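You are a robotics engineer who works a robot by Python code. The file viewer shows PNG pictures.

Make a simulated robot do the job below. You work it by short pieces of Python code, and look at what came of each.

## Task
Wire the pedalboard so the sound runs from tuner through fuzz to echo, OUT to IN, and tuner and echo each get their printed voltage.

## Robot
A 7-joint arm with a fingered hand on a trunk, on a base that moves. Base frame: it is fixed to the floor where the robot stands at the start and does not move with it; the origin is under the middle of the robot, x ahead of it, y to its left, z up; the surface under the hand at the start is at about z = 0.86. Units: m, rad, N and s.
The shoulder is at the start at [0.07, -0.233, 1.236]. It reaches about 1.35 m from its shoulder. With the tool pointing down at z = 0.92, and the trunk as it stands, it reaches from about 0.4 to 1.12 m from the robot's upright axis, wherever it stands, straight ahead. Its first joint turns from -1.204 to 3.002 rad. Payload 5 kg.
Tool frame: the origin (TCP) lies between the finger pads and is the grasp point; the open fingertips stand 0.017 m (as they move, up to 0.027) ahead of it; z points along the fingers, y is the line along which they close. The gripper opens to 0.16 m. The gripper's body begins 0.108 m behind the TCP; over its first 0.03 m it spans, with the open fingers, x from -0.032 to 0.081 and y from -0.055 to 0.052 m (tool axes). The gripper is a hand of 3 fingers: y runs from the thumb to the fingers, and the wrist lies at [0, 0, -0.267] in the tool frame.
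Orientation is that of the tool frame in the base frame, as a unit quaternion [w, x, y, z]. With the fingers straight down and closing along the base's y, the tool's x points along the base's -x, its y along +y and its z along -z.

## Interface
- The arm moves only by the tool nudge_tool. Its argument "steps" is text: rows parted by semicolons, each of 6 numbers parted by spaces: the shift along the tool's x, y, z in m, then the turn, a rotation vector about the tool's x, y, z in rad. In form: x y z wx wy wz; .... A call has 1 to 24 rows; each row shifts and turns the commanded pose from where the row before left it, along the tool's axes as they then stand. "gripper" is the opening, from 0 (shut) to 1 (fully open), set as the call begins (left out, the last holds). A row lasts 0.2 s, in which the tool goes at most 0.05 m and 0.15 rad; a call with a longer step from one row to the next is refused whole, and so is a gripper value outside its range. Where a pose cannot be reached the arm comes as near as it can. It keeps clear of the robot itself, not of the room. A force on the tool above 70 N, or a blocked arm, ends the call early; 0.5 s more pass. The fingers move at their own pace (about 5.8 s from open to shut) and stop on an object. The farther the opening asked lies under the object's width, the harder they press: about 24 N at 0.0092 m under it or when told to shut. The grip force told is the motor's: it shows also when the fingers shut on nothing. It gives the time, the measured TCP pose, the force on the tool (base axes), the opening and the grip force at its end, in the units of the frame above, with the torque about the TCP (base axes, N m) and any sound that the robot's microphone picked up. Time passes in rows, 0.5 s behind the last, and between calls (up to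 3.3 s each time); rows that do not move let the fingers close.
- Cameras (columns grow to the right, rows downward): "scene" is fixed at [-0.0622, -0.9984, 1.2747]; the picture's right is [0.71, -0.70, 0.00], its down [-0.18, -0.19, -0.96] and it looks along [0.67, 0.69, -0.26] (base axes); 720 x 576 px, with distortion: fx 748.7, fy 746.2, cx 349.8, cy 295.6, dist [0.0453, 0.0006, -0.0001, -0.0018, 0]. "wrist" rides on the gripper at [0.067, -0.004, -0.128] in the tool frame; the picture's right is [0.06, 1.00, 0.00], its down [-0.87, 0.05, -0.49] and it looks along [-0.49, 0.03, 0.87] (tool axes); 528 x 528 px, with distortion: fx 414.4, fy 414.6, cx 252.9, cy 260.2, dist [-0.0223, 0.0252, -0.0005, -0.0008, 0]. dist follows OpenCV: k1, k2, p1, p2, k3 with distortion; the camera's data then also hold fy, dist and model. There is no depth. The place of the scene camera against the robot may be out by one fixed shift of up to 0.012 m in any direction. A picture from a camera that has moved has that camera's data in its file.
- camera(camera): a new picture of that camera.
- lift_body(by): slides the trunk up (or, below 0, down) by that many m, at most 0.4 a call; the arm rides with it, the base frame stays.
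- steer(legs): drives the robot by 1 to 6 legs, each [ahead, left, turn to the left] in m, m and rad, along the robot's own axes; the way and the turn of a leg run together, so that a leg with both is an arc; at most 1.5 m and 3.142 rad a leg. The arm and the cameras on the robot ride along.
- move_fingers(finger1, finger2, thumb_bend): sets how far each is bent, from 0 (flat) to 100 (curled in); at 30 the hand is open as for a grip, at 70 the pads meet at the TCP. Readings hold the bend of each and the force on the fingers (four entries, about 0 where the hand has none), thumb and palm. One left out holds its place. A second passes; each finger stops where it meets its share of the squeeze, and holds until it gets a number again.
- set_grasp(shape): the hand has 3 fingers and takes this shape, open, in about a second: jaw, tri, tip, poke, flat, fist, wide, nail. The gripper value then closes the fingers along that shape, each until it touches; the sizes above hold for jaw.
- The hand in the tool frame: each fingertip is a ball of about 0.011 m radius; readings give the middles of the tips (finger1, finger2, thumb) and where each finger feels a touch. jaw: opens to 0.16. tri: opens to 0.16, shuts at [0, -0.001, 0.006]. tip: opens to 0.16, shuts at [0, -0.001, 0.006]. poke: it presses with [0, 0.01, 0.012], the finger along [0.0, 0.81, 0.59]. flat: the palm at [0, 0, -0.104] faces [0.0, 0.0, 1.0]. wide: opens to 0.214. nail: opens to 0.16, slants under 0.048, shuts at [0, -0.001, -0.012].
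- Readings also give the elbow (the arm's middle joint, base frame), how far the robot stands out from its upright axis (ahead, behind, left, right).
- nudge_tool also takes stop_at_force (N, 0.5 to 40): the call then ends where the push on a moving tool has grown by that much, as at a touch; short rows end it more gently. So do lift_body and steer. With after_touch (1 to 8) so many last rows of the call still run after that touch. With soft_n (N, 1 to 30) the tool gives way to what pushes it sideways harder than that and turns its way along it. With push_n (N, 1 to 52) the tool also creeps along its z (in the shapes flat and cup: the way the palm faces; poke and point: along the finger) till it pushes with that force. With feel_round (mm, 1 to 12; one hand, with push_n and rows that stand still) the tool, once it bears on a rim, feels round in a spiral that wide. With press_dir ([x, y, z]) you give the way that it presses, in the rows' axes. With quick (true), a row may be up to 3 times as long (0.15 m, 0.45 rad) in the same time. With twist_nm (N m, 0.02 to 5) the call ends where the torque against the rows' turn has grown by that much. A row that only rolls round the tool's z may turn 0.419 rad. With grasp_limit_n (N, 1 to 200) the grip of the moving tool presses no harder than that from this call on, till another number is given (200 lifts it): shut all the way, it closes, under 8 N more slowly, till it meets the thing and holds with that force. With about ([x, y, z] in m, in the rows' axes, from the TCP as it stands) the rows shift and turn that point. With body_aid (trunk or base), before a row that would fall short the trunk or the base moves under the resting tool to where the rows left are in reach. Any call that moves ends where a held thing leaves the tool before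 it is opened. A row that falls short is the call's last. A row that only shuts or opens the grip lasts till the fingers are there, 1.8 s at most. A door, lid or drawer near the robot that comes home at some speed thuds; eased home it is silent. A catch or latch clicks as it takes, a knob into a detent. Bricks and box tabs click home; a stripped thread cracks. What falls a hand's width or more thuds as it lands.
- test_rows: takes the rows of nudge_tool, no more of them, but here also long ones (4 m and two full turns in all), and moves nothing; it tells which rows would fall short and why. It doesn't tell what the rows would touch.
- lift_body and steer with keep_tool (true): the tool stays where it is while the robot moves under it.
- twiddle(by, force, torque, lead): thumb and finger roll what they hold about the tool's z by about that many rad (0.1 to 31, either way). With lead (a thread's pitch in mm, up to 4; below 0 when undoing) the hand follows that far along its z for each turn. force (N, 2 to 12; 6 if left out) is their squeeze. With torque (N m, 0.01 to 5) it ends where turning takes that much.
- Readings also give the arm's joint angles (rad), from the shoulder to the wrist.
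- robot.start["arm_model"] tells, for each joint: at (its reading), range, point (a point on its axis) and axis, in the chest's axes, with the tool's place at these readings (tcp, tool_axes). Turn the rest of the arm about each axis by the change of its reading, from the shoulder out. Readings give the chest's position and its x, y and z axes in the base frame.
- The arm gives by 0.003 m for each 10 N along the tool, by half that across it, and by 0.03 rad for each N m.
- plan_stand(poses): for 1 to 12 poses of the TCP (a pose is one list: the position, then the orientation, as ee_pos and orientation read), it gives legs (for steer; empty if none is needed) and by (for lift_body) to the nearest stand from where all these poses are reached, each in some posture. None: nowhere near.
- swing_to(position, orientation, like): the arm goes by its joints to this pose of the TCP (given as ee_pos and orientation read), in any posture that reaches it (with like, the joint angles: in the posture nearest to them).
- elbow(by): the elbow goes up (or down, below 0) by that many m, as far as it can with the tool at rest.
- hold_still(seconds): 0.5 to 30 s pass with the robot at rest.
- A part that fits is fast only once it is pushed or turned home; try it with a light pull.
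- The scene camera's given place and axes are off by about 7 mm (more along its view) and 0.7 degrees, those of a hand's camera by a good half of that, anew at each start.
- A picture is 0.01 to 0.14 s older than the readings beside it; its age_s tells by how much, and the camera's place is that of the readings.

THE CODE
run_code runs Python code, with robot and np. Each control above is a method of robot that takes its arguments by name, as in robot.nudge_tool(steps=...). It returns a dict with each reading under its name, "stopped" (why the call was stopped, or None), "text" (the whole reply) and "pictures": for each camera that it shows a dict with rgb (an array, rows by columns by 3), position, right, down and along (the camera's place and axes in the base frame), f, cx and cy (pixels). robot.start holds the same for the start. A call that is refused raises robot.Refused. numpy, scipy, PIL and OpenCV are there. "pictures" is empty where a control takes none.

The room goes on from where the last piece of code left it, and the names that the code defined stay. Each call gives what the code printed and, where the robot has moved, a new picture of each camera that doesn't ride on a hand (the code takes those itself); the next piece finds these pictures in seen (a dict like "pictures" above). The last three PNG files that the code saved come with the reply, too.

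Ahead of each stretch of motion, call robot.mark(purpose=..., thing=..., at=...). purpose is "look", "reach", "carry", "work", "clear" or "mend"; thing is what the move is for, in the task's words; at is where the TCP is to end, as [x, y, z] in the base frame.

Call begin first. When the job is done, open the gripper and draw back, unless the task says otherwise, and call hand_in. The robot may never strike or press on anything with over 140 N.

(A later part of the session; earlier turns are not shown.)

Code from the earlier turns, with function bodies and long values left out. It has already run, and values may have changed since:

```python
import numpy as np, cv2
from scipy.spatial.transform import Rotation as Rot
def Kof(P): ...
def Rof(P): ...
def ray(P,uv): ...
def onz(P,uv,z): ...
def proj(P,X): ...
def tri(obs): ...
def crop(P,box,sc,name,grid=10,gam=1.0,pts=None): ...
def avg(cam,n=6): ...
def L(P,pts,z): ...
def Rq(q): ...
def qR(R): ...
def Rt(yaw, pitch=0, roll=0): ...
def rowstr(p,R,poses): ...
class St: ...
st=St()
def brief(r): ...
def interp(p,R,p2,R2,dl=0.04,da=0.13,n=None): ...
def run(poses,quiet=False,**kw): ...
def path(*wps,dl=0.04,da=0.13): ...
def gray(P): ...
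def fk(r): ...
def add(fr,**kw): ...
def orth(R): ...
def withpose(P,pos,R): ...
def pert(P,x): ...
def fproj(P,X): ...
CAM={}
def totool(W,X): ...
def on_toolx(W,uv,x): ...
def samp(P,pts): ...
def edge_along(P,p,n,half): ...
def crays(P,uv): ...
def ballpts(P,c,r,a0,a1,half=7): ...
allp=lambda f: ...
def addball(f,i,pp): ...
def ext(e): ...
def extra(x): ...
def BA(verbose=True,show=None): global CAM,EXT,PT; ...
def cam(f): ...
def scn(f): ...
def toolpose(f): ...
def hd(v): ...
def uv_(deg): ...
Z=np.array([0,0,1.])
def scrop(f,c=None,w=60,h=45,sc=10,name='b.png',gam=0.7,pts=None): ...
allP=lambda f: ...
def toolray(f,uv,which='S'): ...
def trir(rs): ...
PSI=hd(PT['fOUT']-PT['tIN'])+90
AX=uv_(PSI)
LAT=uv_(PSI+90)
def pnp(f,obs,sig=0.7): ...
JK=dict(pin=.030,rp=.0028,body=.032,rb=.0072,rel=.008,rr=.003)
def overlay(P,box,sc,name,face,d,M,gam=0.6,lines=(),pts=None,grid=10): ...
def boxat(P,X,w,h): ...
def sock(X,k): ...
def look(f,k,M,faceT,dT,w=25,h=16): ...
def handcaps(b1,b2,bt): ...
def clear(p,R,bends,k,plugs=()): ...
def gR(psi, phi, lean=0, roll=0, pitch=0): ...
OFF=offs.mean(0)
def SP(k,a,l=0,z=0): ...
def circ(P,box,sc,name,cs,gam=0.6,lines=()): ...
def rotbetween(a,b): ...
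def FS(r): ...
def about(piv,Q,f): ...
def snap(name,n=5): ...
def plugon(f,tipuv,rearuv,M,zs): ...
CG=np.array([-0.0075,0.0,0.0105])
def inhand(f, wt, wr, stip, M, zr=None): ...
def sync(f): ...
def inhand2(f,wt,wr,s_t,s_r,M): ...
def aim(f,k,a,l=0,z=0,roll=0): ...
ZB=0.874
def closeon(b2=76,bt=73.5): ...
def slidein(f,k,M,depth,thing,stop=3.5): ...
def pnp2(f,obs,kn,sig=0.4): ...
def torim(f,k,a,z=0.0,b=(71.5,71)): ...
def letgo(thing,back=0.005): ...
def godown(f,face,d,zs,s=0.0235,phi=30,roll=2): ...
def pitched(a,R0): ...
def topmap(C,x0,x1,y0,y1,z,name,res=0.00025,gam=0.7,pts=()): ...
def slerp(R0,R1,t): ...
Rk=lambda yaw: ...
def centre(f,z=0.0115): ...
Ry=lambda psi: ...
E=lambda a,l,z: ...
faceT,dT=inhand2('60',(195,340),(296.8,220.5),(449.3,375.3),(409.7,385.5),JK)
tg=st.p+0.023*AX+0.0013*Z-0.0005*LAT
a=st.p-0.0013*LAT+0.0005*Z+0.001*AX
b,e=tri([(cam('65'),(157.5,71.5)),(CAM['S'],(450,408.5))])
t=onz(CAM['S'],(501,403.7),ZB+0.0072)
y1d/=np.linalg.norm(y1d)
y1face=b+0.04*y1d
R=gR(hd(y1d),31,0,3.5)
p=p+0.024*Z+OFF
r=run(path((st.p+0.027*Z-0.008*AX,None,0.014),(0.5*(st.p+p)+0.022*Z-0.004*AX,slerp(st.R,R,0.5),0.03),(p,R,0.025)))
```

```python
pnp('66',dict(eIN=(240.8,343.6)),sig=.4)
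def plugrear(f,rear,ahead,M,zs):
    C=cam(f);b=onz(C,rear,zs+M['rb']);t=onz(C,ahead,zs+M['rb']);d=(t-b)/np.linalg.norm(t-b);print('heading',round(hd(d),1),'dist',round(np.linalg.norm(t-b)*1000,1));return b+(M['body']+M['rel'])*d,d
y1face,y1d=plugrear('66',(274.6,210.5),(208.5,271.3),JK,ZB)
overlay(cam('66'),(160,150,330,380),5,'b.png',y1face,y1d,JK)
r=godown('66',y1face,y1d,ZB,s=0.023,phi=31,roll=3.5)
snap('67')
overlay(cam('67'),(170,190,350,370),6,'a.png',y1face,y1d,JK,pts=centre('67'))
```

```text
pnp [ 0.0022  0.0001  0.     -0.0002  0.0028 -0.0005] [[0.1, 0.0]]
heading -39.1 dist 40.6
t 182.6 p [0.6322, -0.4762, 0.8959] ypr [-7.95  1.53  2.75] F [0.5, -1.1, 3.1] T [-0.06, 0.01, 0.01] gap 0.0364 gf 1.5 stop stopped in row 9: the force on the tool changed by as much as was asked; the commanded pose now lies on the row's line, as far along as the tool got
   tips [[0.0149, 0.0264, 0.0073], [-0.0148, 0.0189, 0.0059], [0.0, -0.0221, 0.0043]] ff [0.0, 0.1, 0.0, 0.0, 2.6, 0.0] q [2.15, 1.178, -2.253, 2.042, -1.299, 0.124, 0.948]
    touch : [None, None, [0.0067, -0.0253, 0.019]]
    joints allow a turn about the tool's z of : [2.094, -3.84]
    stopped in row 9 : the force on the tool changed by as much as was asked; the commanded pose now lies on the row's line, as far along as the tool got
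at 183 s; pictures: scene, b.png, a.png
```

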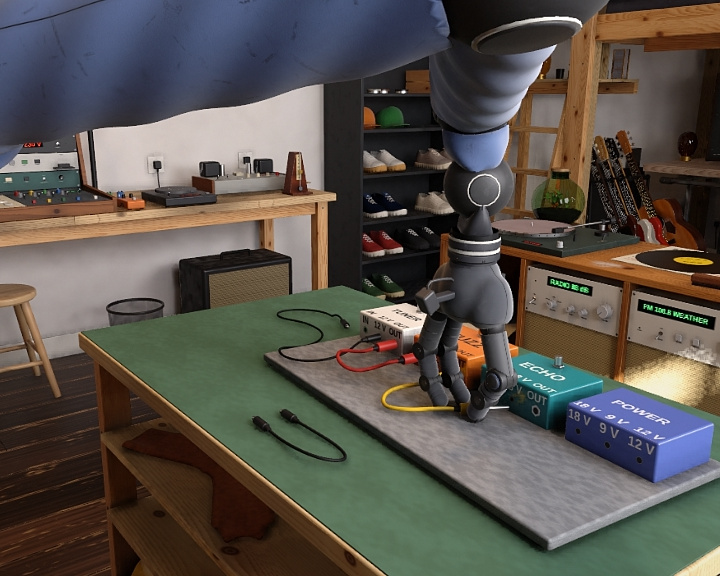

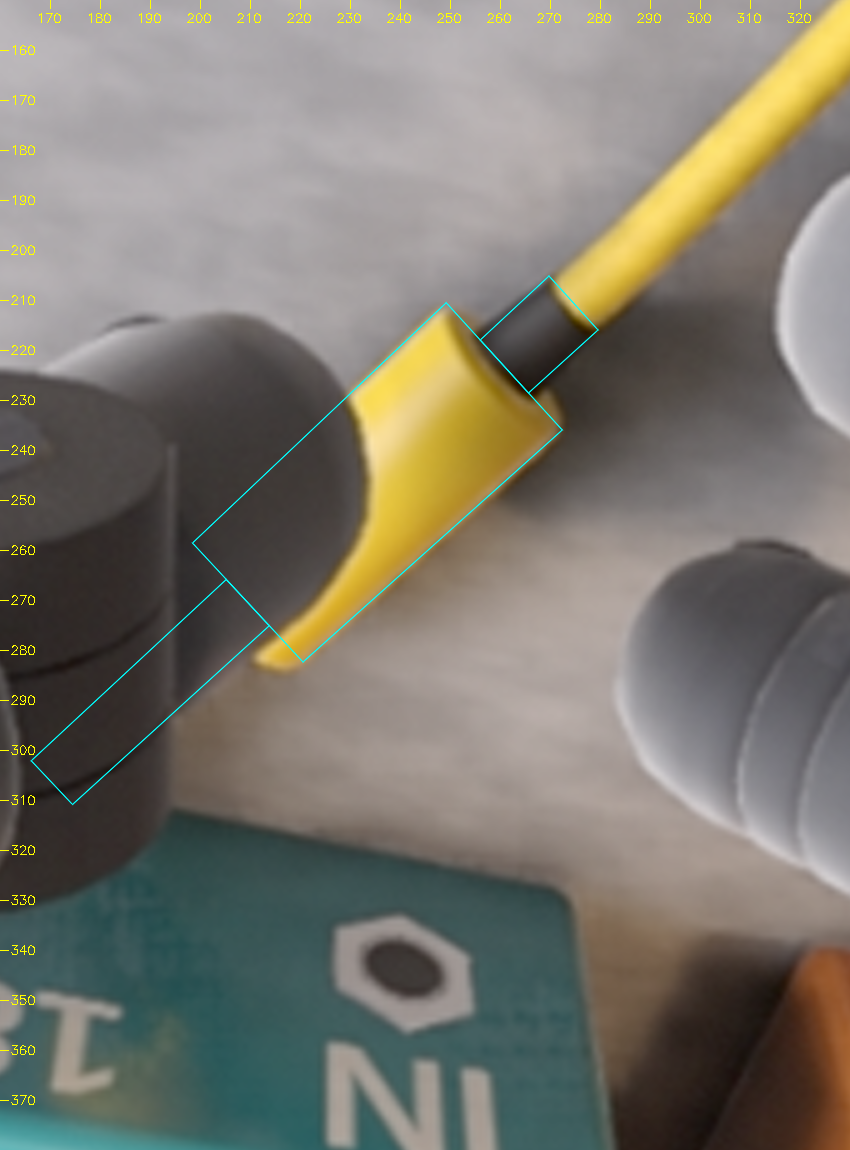

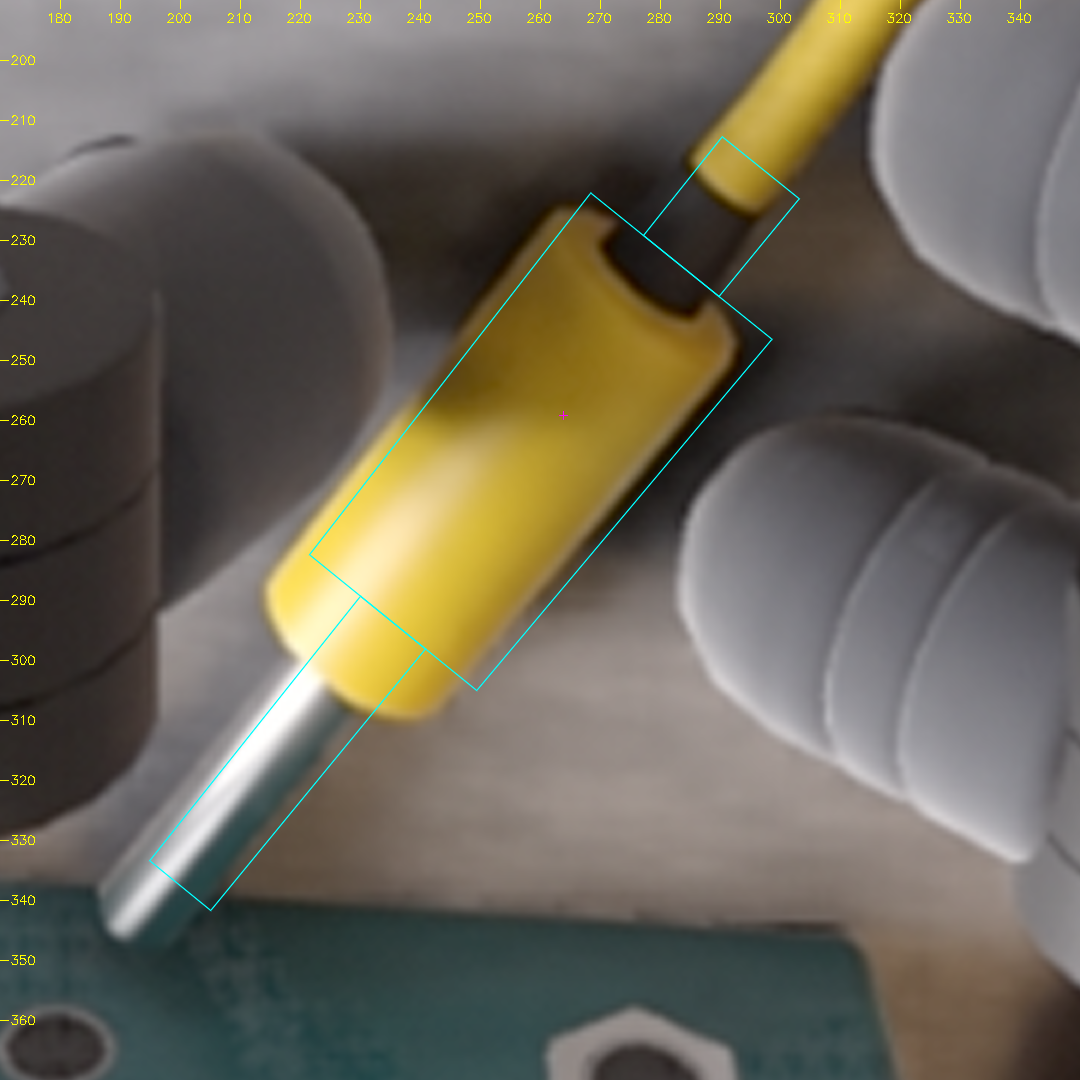

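```python
r=closeon(75.7,74)
if min(r['finger forces'][1],r['finger forces'][4])>7:
    pnp('67',dict(e18=(179.5,364.5)),sig=.4)
    sp=st.p.copy();st.p=st.p+0.0012*Z;p,R=aim('67','eIN',-41,0,0);st.p=sp
    robot.mark(purpose='carry',thing='yellow patch lead',at=p.tolist())
    r=run(path((st.p+0.006*Z-0.005*AX,None,0.004),(st.p+0.011*Z-0.015*AX+0.002*LAT,slerp(st.R,R,0.4),0.005),(p,R,0.004),da=0.08))
snap('68')
look('68','eIN',JK,faceT,dT)
```

```text
[-0.3, 0.4, 1.1]
t 184.3 p [0.632, -0.4761, 0.8963] ypr [-7.84  1.54  2.63] F [0.3, -1.9, 3.2] T [-0.03, -0.04, -0.03] gap 0.0245 gf 13.4 stop None
   tips [[0.0153, 0.0277, 0.0065], [-0.0148, 0.0106, 0.0038], [0.0001, -0.0076, 0.0042]] ff [0.0, 12.8, 0.0, 0.1, 14.2, 0.0] q [2.149, 1.18, -2.253, 2.042, -1.299, 0.124, 0.946]
    mean force : [-0.1, -0.65, 2.6]
    touch : [None, [-0.0092, 0.0074, 0.0131], [-0.0038, -0.0034, 0.0094]]
pnp [ 0.0017 -0.0004  0.0003  0.0008  0.0021 -0.0004] [[0.1, -0.0]]
t 186.5 p [0.6201, -0.4645, 0.9056] ypr [20.94  1.46  2.88] F [1.0, -0.2, -0.9] T [-0.02, 0.0, -0.01] gap 0.0207 gf 11.6 stop None
   tips [[0.0142, 0.0266, 0.0068], [-0.0149, 0.0119, 0.0048], [-0.0002, -0.0046, 0.0028]] ff [0.0, 11.3, 0.0, 0.1, 11.9, 0.1] q [2.161, 1.175, -2.244, 2.063, -1.316, 0.161, 0.468]
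    touch : [None, [-0.0092, 0.009, 0.0161], [-0.0054, -0.0029, 0.013]]
    joints allow a turn about the tool's z of : [2.443, -3.491]
frames used 2
face [-40.16  -1.1   -0.31] dir [-0.2 -0.2]
at 186 s; pictures: scene, a.png, b.png
```

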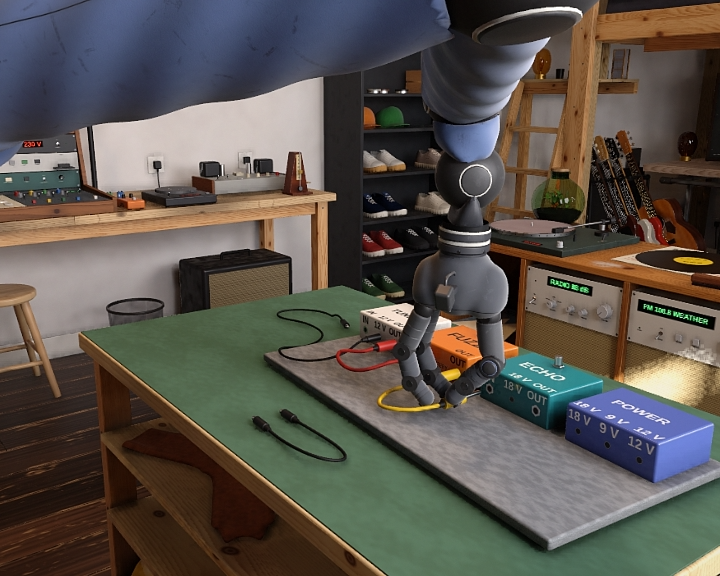

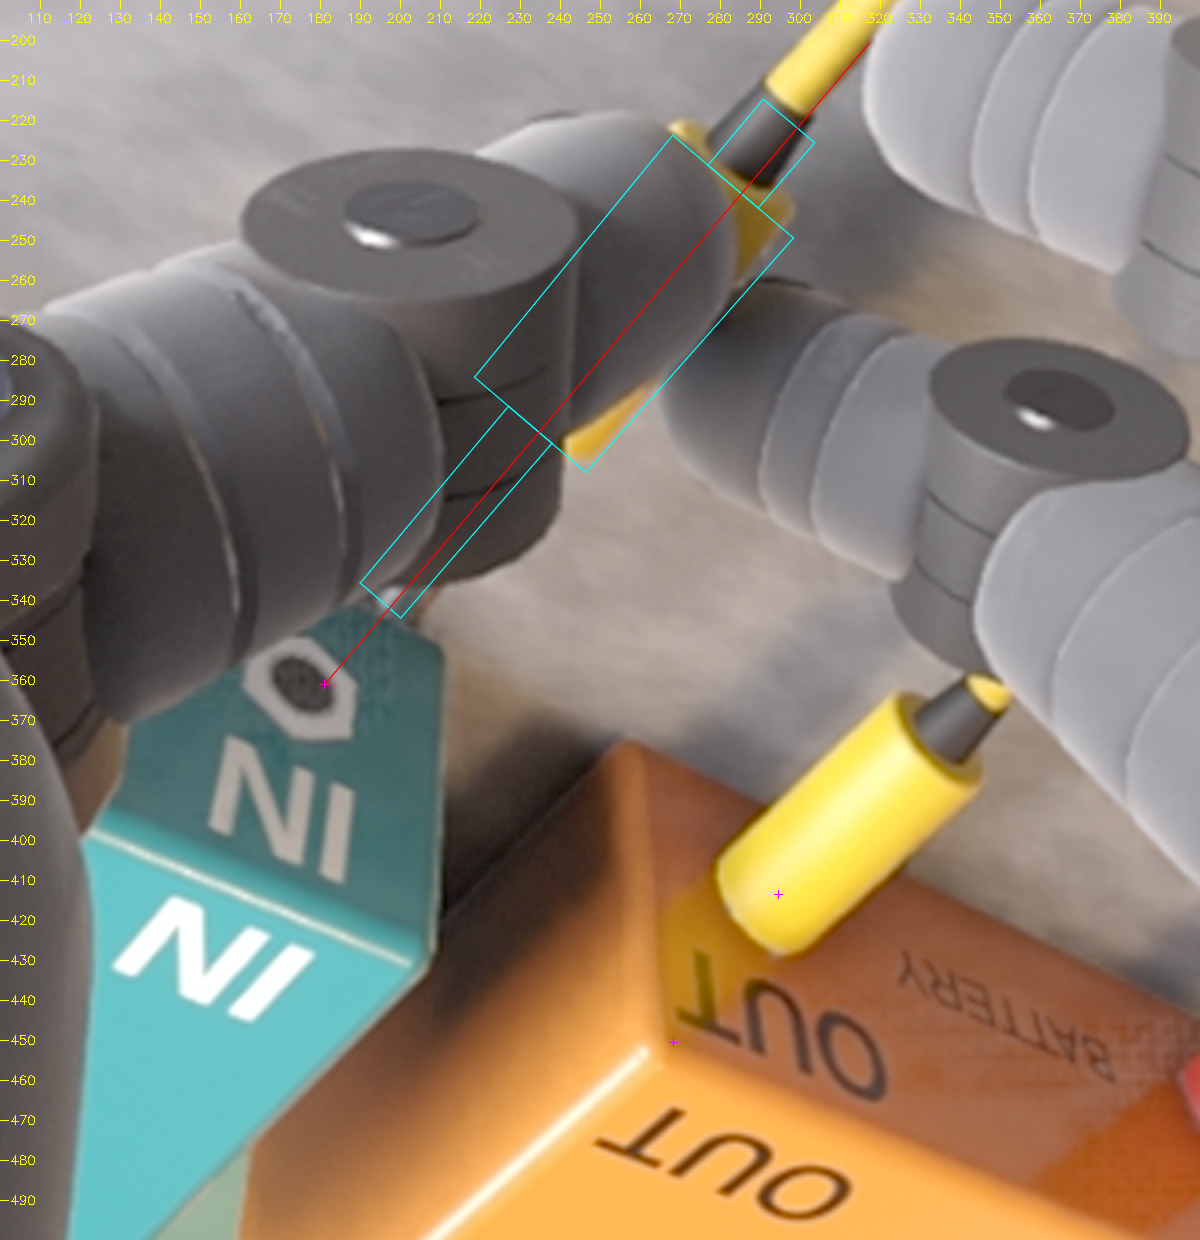

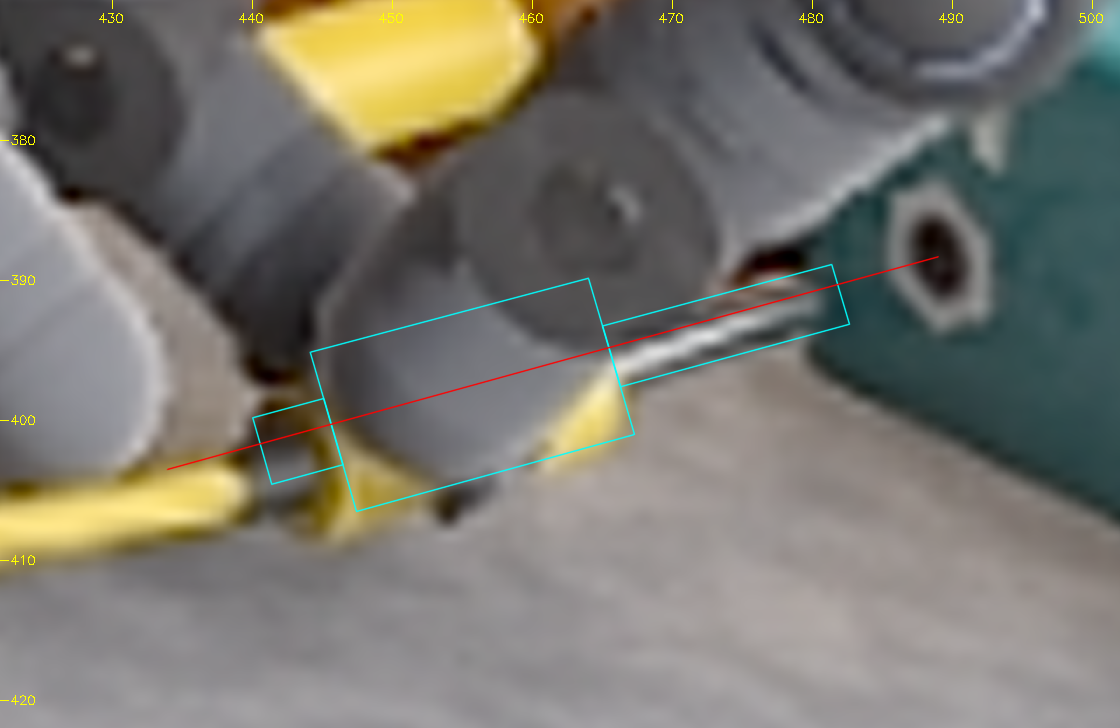

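```python
pnp2('68',dict(eIN=(175,360.7)),[((203,243.5),.0128,(464,385.7)),((364.5,290.3),-.004,(427.5,377))],sig=.2)
faceT,dT=inhand2('68',(200.3,340),(297.5,214.8),(479.3,391.3),(439.3,404.8),JK)
look('68','eIN',JK,faceT,dT)
p,R=aim('68','eIN',-35);print((p-st.p)@np.array([AX,LAT,Z]).T*1000,np.degrees(Rot.from_matrix(R@st.R.T).as_rotvec()))
```

```text
pnp [ 0.0021  0.0003  0.0001  0.0007  0.0022 -0.0007] [ 0.2 -0.1 -0.1  0.8 -0.4 -0.4]
[-0.0493 -0.0237  0.0135] [0.3, 0.3]
[0.0097 0.011  0.015 ] [0.8, 0.8]
len 68.5 phi 30.5 dip -1.3
face [-40.87   2.91  -3.18] dir [2. 1.]
[ 5.9061 -1.9677  3.6493] [ 0.1994  0.9727 -1.9973]
at 186 s; pictures: a.png, b.png
```

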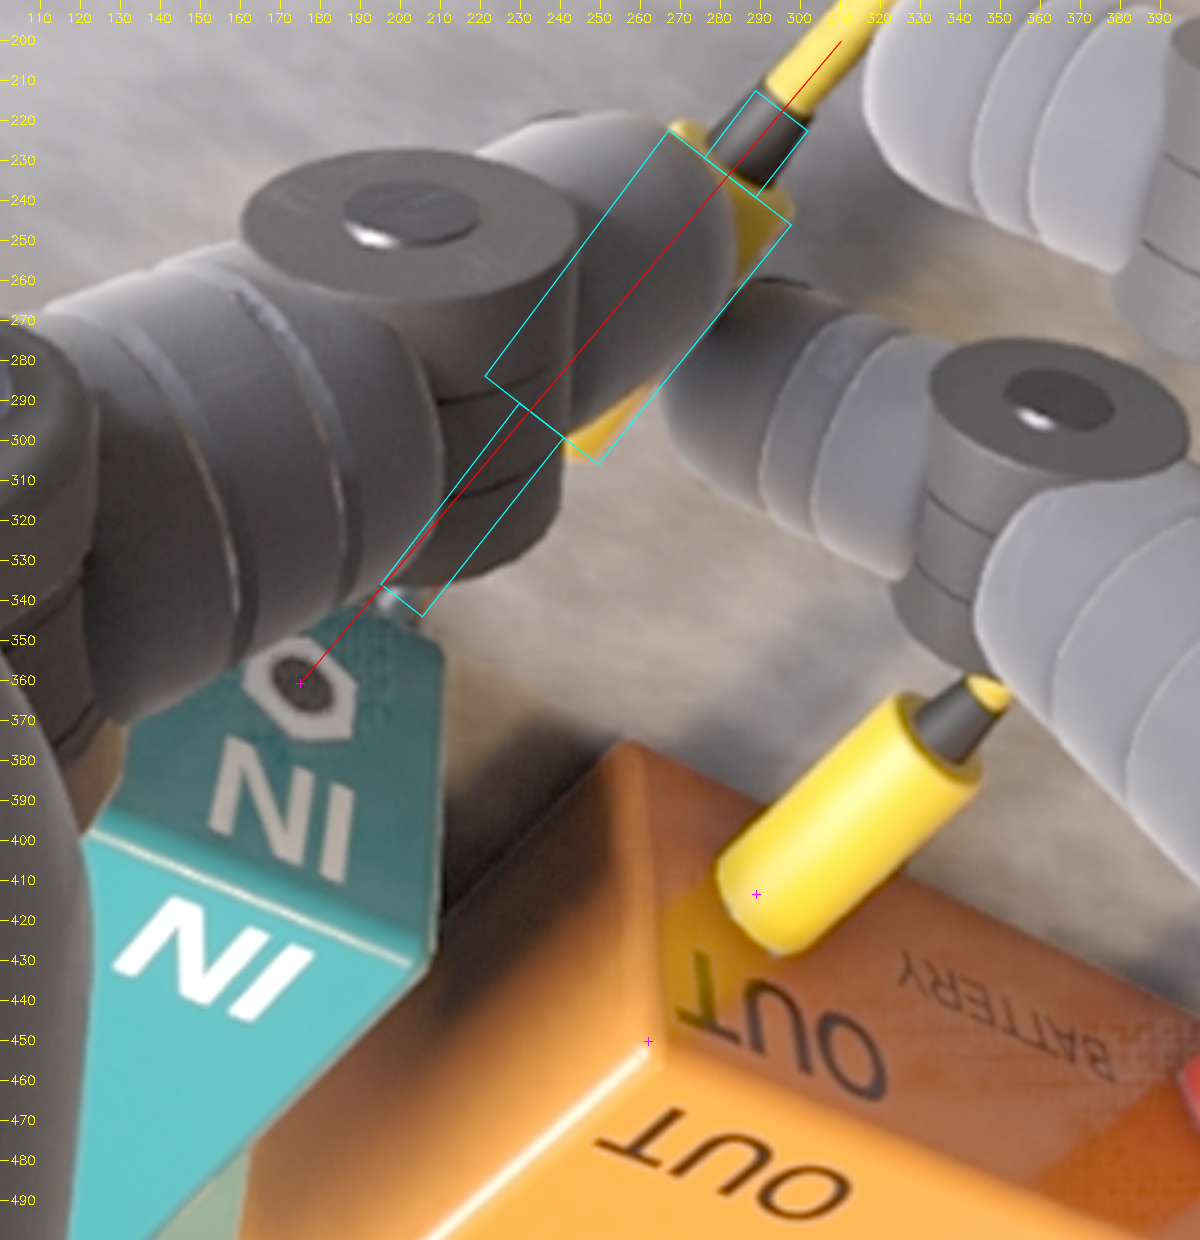

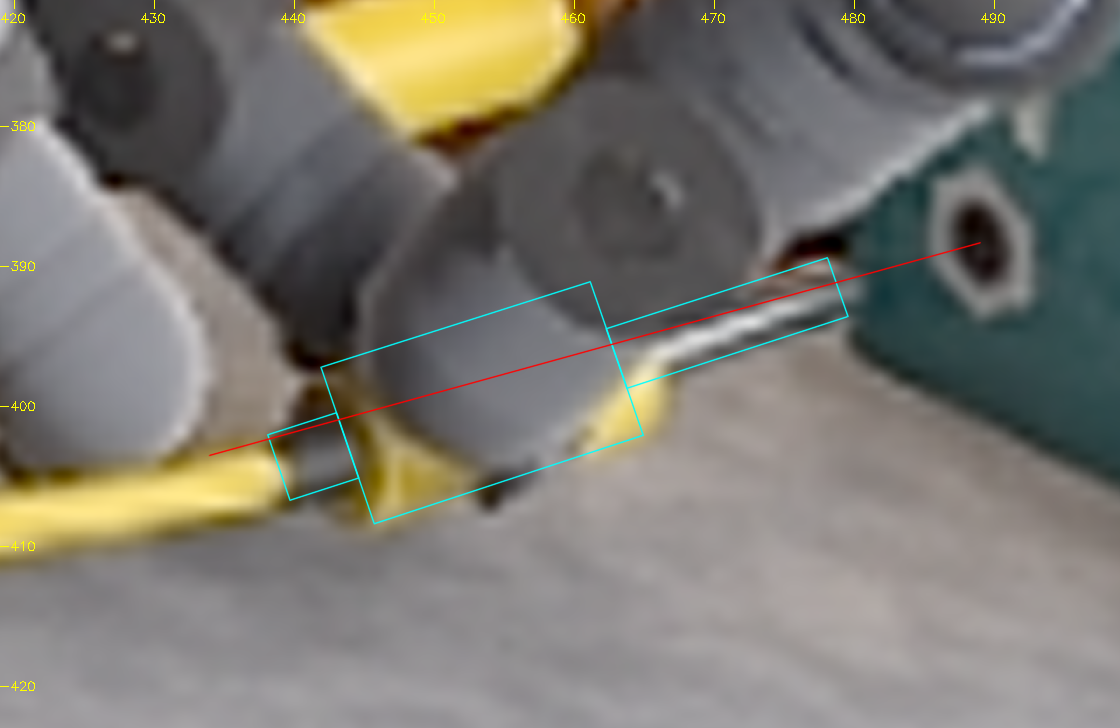

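```python
p,R=aim('68','eIN',-34,0,0)
r=run(path((p,R,0.003)))
snap('69')
look('69','eIN',JK,faceT,dT)
```

```text
t 187.4 p [0.6278, -0.4682, 0.9107] ypr [19.2   0.91  3.33] F [-0.1, 0.7, 0.1] T [0.01, 0.03, -0.01] gap 0.0207 gf 11.9 stop None
   tips [[0.0142, 0.0266, 0.0068], [-0.0149, 0.0119, 0.0048], [-0.0002, -0.0046, 0.0035]] ff [0.1, 11.5, 0.0, 0.0, 12.0, 0.1] q [2.159, 1.168, -2.239, 2.039, -1.326, 0.182, 0.48]
    touch : [None, [-0.0092, 0.0092, 0.0168], [-0.0051, -0.0027, 0.0132]]
    joints allow a turn about the tool's z of : [2.443, -3.491]
frames used 4
face [-34.98  -3.09   0.52] dir [0.3 0.4]
at 187 s; pictures: scene, a.png, b.png
```

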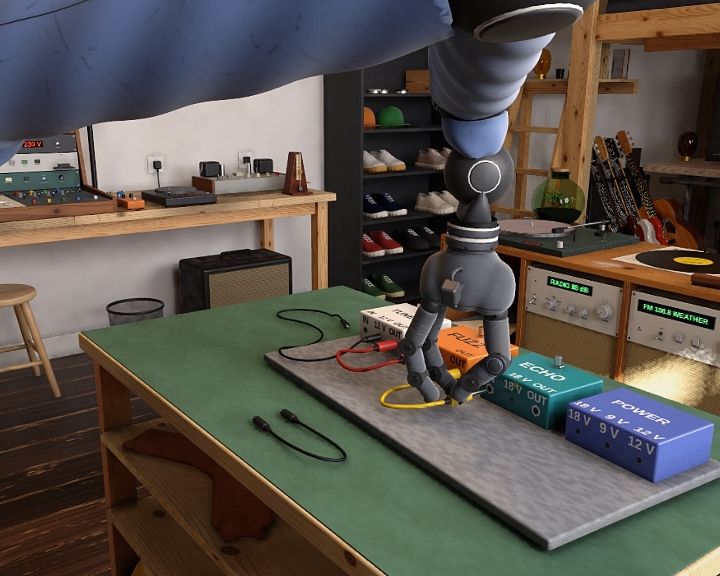

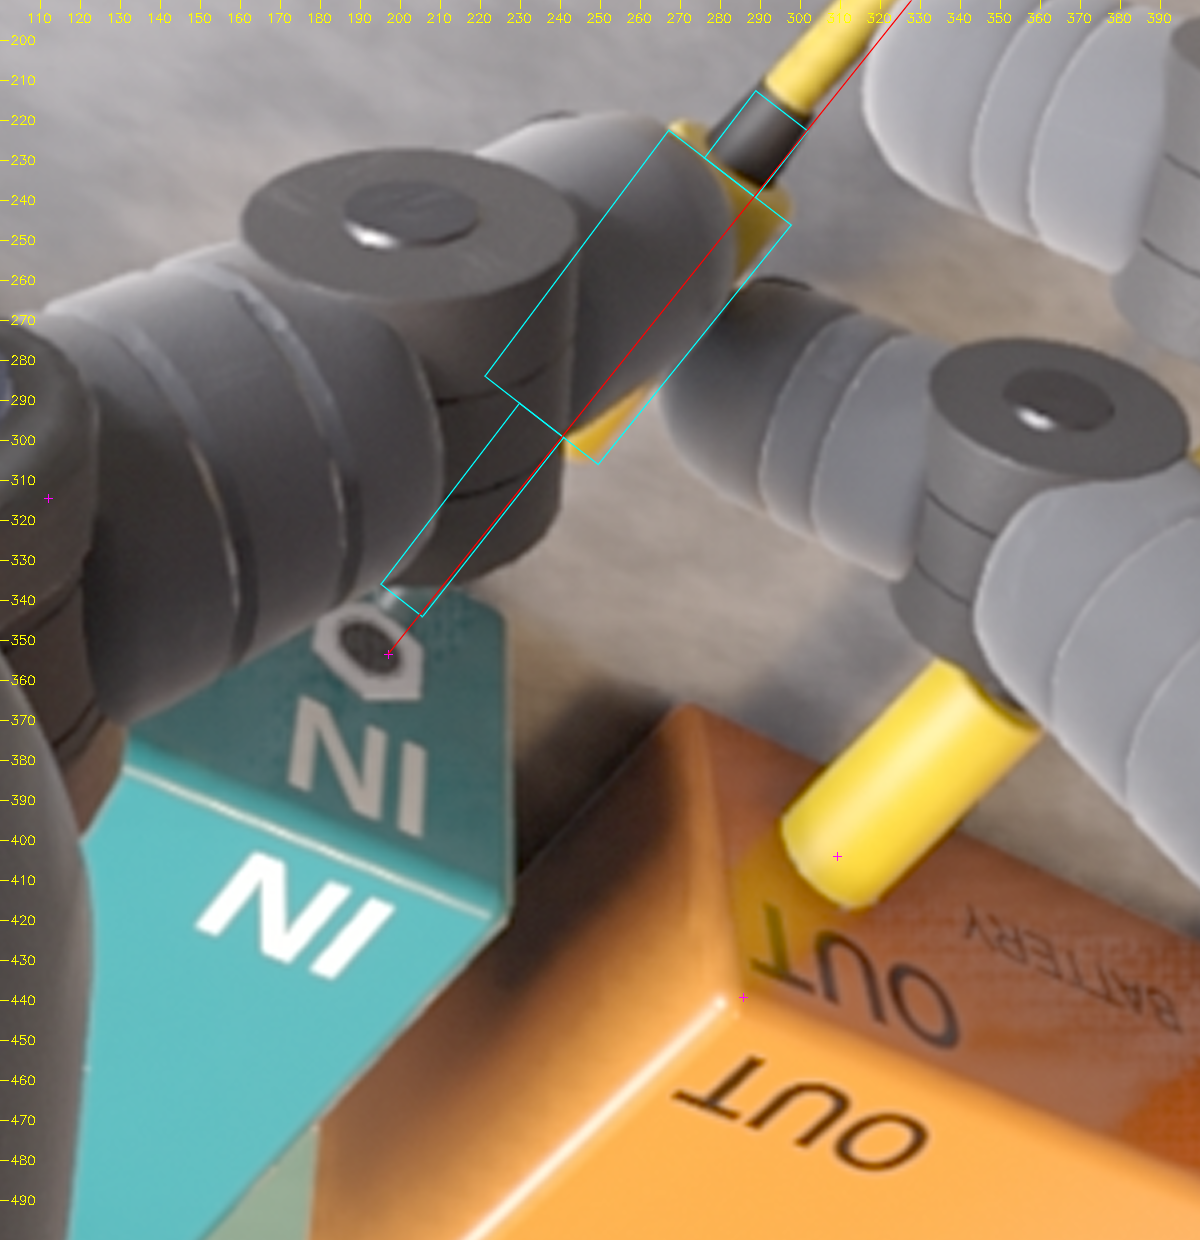

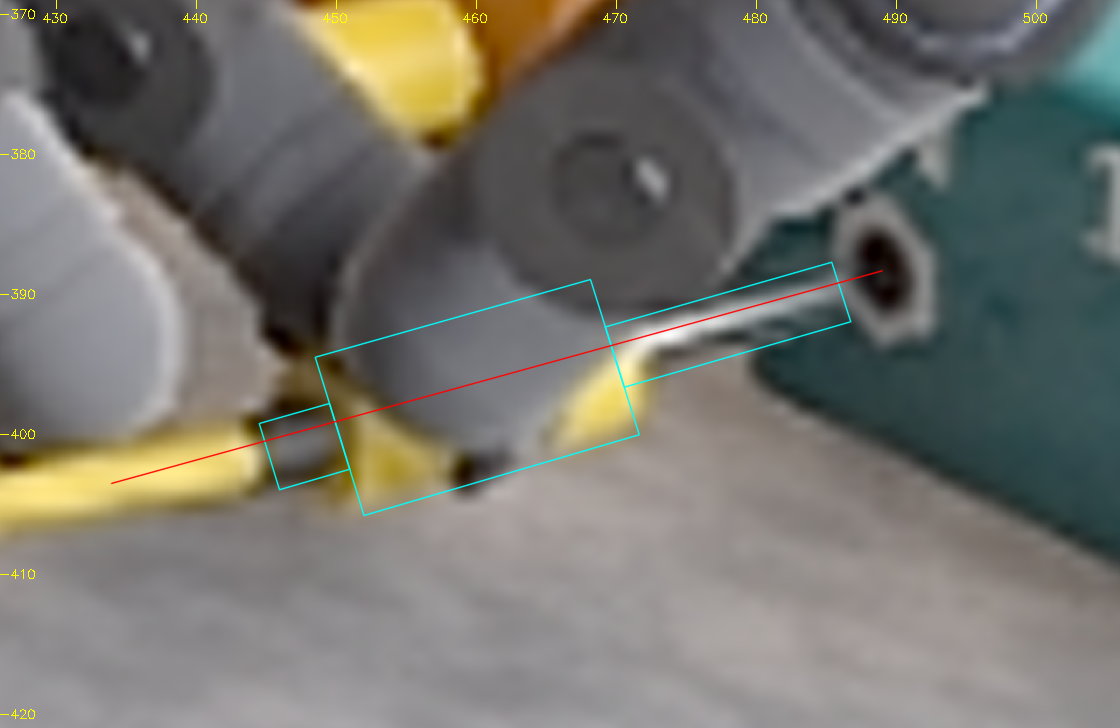

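```python
pnp2('69',dict(eIN=(192.7,352.2)),[((203,243.5),.0128,(469.2,382.3)),((364.5,290.3),-.004,(433,373.3))],sig=.2)
r=slidein('69','eIN',JK,0.016,'yellow patch lead',stop=3.0)
snap('70')
look('70','eIN',JK,faceT,dT)
```

```text
pnp [ 0.0015  0.0005 -0.0003  0.0005  0.0018 -0.0008] [ 0.2 -0.1 -0.4  0.8 -0.2 -0.3]
tip [-8.58 -1.27  1.24] rear [-75.77  -1.72   0.87]
t 190.2 p [0.6433, -0.4693, 0.9084] ypr [19.2   0.91  3.33] F [0.6, -1.2, 2.5] T [-0.01, -0.01, -0.05] gap 0.0208 gf 13.4 stop stopped in row 11: the force on the tool changed by as much as was asked; the commanded pose now lies on the row's line, as far along as the tool got
   tips [[0.0142, 0.0266, 0.0068], [-0.0149, 0.0119, 0.0048], [0.0006, -0.0053, 0.0037]] ff [0.0, 12.4, 0.0, 0.0, 14.3, 0.0] q [2.147, 1.143, -2.241, 2.0, -1.314, 0.188, 0.466]
    touch : [None, [-0.0085, 0.0089, 0.0161], [-0.0049, -0.0038, 0.0142]]
    joints allow a turn about the tool's z of : [2.443, -3.491]
    stopped in row 11 : the force on the tool changed by as much as was asked; the commanded pose now lies on the row's line, as far along as the tool got
   F along,lat,z [ 0.8 -1.1  2.5]
frames used 3
face [-18.79  -0.87  -1.47] dir [0.2 0.4]
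at 190 s; pictures: scene, a.png, b.png
```

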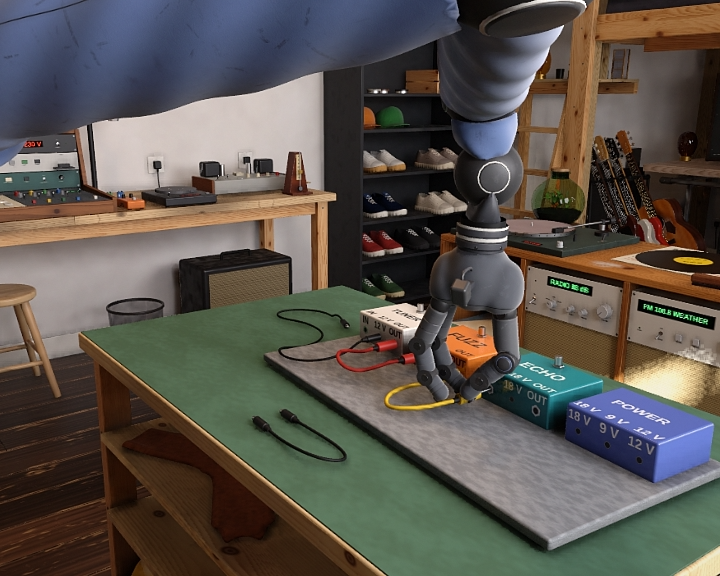

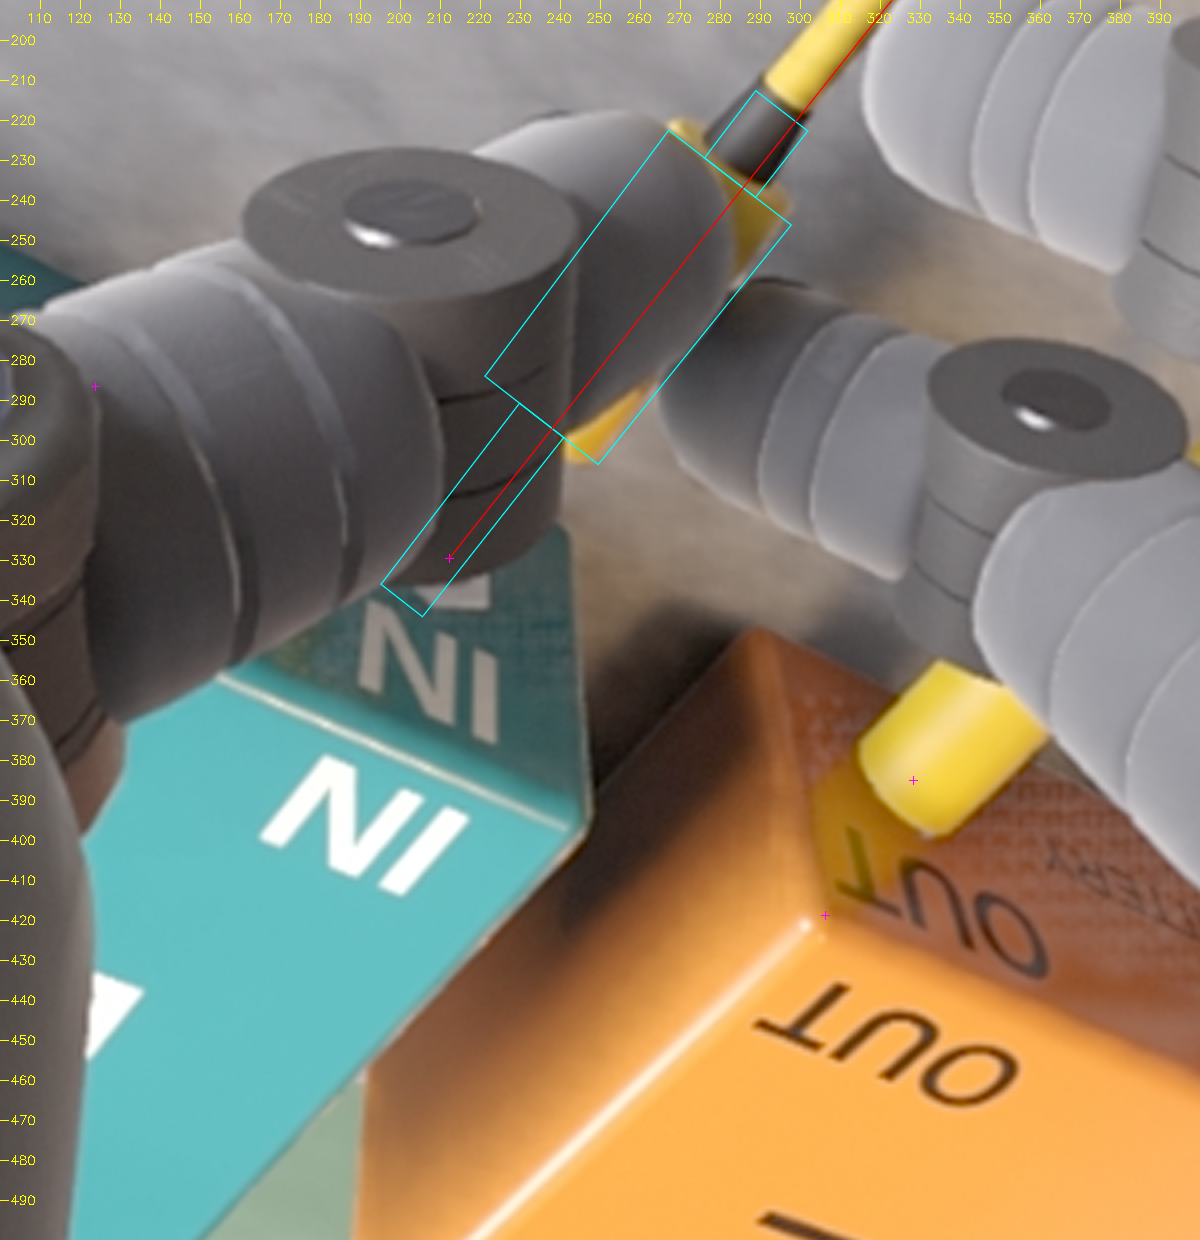

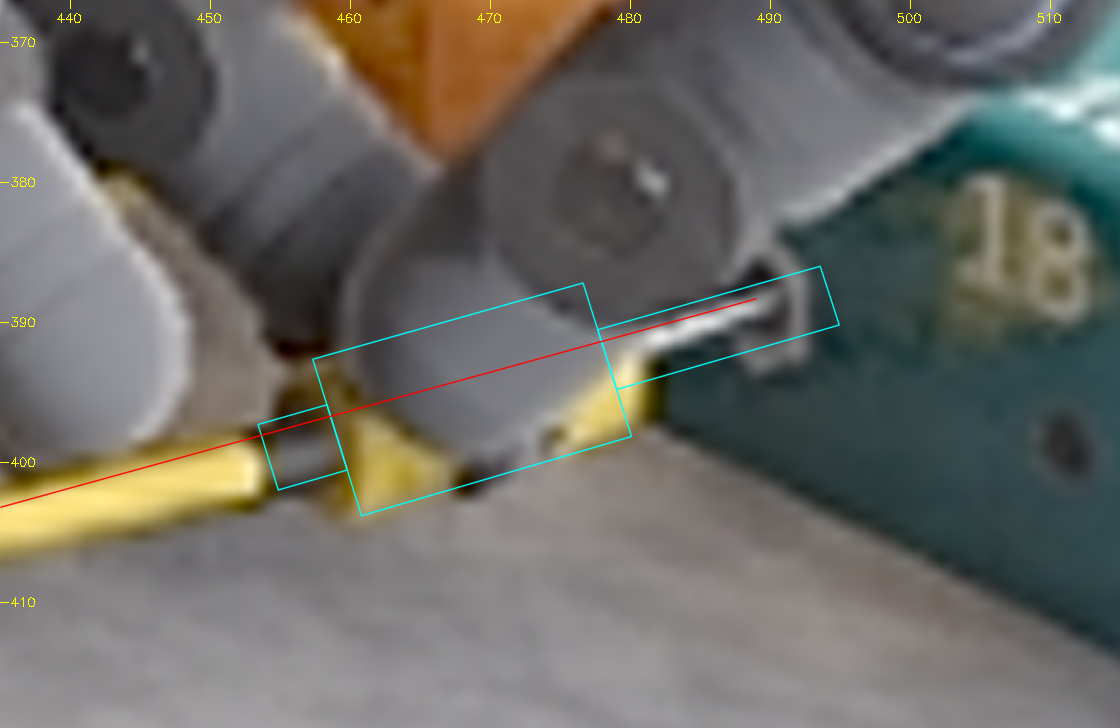

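```python
a=st.p+0.001*Z-0.0003*LAT+0.001*AX
r=run(path((a,None,0.002),(a+0.002*AX,None,0.002)),stop_at_force=4);FS(r)
tp,tR=toolpose('70');print(clear(tp+0.003*AX,tR,(62,66,66.3),'eIN',[(63,JK)]))
r=robot.move_fingers(finger2=66,thumb_bend=66.3);st.last=r;brief(r)
snap('71')
crop(cam('71'),(130,190,420,480),4,'a.png',gam=0.6,pts=allP('71'))
scrop('71',w=45,h=35,sc=14)
```

```text
t 191.3 p [0.6434, -0.4715, 0.9086] ypr [19.2   0.91  3.33] F [1.0, -1.1, 1.5] T [-0.01, -0.01, -0.05] gap 0.0208 gf 13.4 stop stopped in row 2: the force on the tool changed by as much as was asked; the commanded pose now lies on the row's line, as far along as the tool got
   tips [[0.0142, 0.0266, 0.0068], [-0.015, 0.0107, 0.0053], [0.0006, -0.0053, 0.0037]] ff [0.1, 12.6, 0.0, 0.0, 14.4, 0.0] q [2.145, 1.145, -2.238, 1.998, -1.316, 0.188, 0.464]
    touch : [None, [-0.0083, 0.0079, 0.0164], [-0.0046, -0.0037, 0.0132]]
    joints allow a turn about the tool's z of : [2.443, -3.491]
    stopped in row 2 : the force on the tool changed by as much as was asked; the commanded pose now lies on the row's line, as far along as the tool got
   F along,lat,z [ 1.2 -0.9  1.5]
{'box': (11.7, 'th'), 'board': (12.2, 'th'), 'plug63': (26.5, 'f2')}
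t 192.4 p [0.643, -0.4715, 0.9088] ypr [18.64  0.8   3.47] F [-0.6, -0.2, -0.1] T [0.03, -0.01, 0.0] gap 0.0347 gf 0.0 stop None
   tips [[0.0142, 0.0266, 0.0068], [-0.0156, 0.0189, 0.0059], [0.0005, -0.0195, 0.0057]] ff [0.1, 0.0, 0.1, 0.1, 0.1, 0.1] q [2.143, 1.145, -2.236, 1.998, -1.316, 0.19, 0.471]
    mean force : [-0.12, -0.1, 0.52]
frames used 3
at 192 s; pictures: scene, a.png, b.png
```

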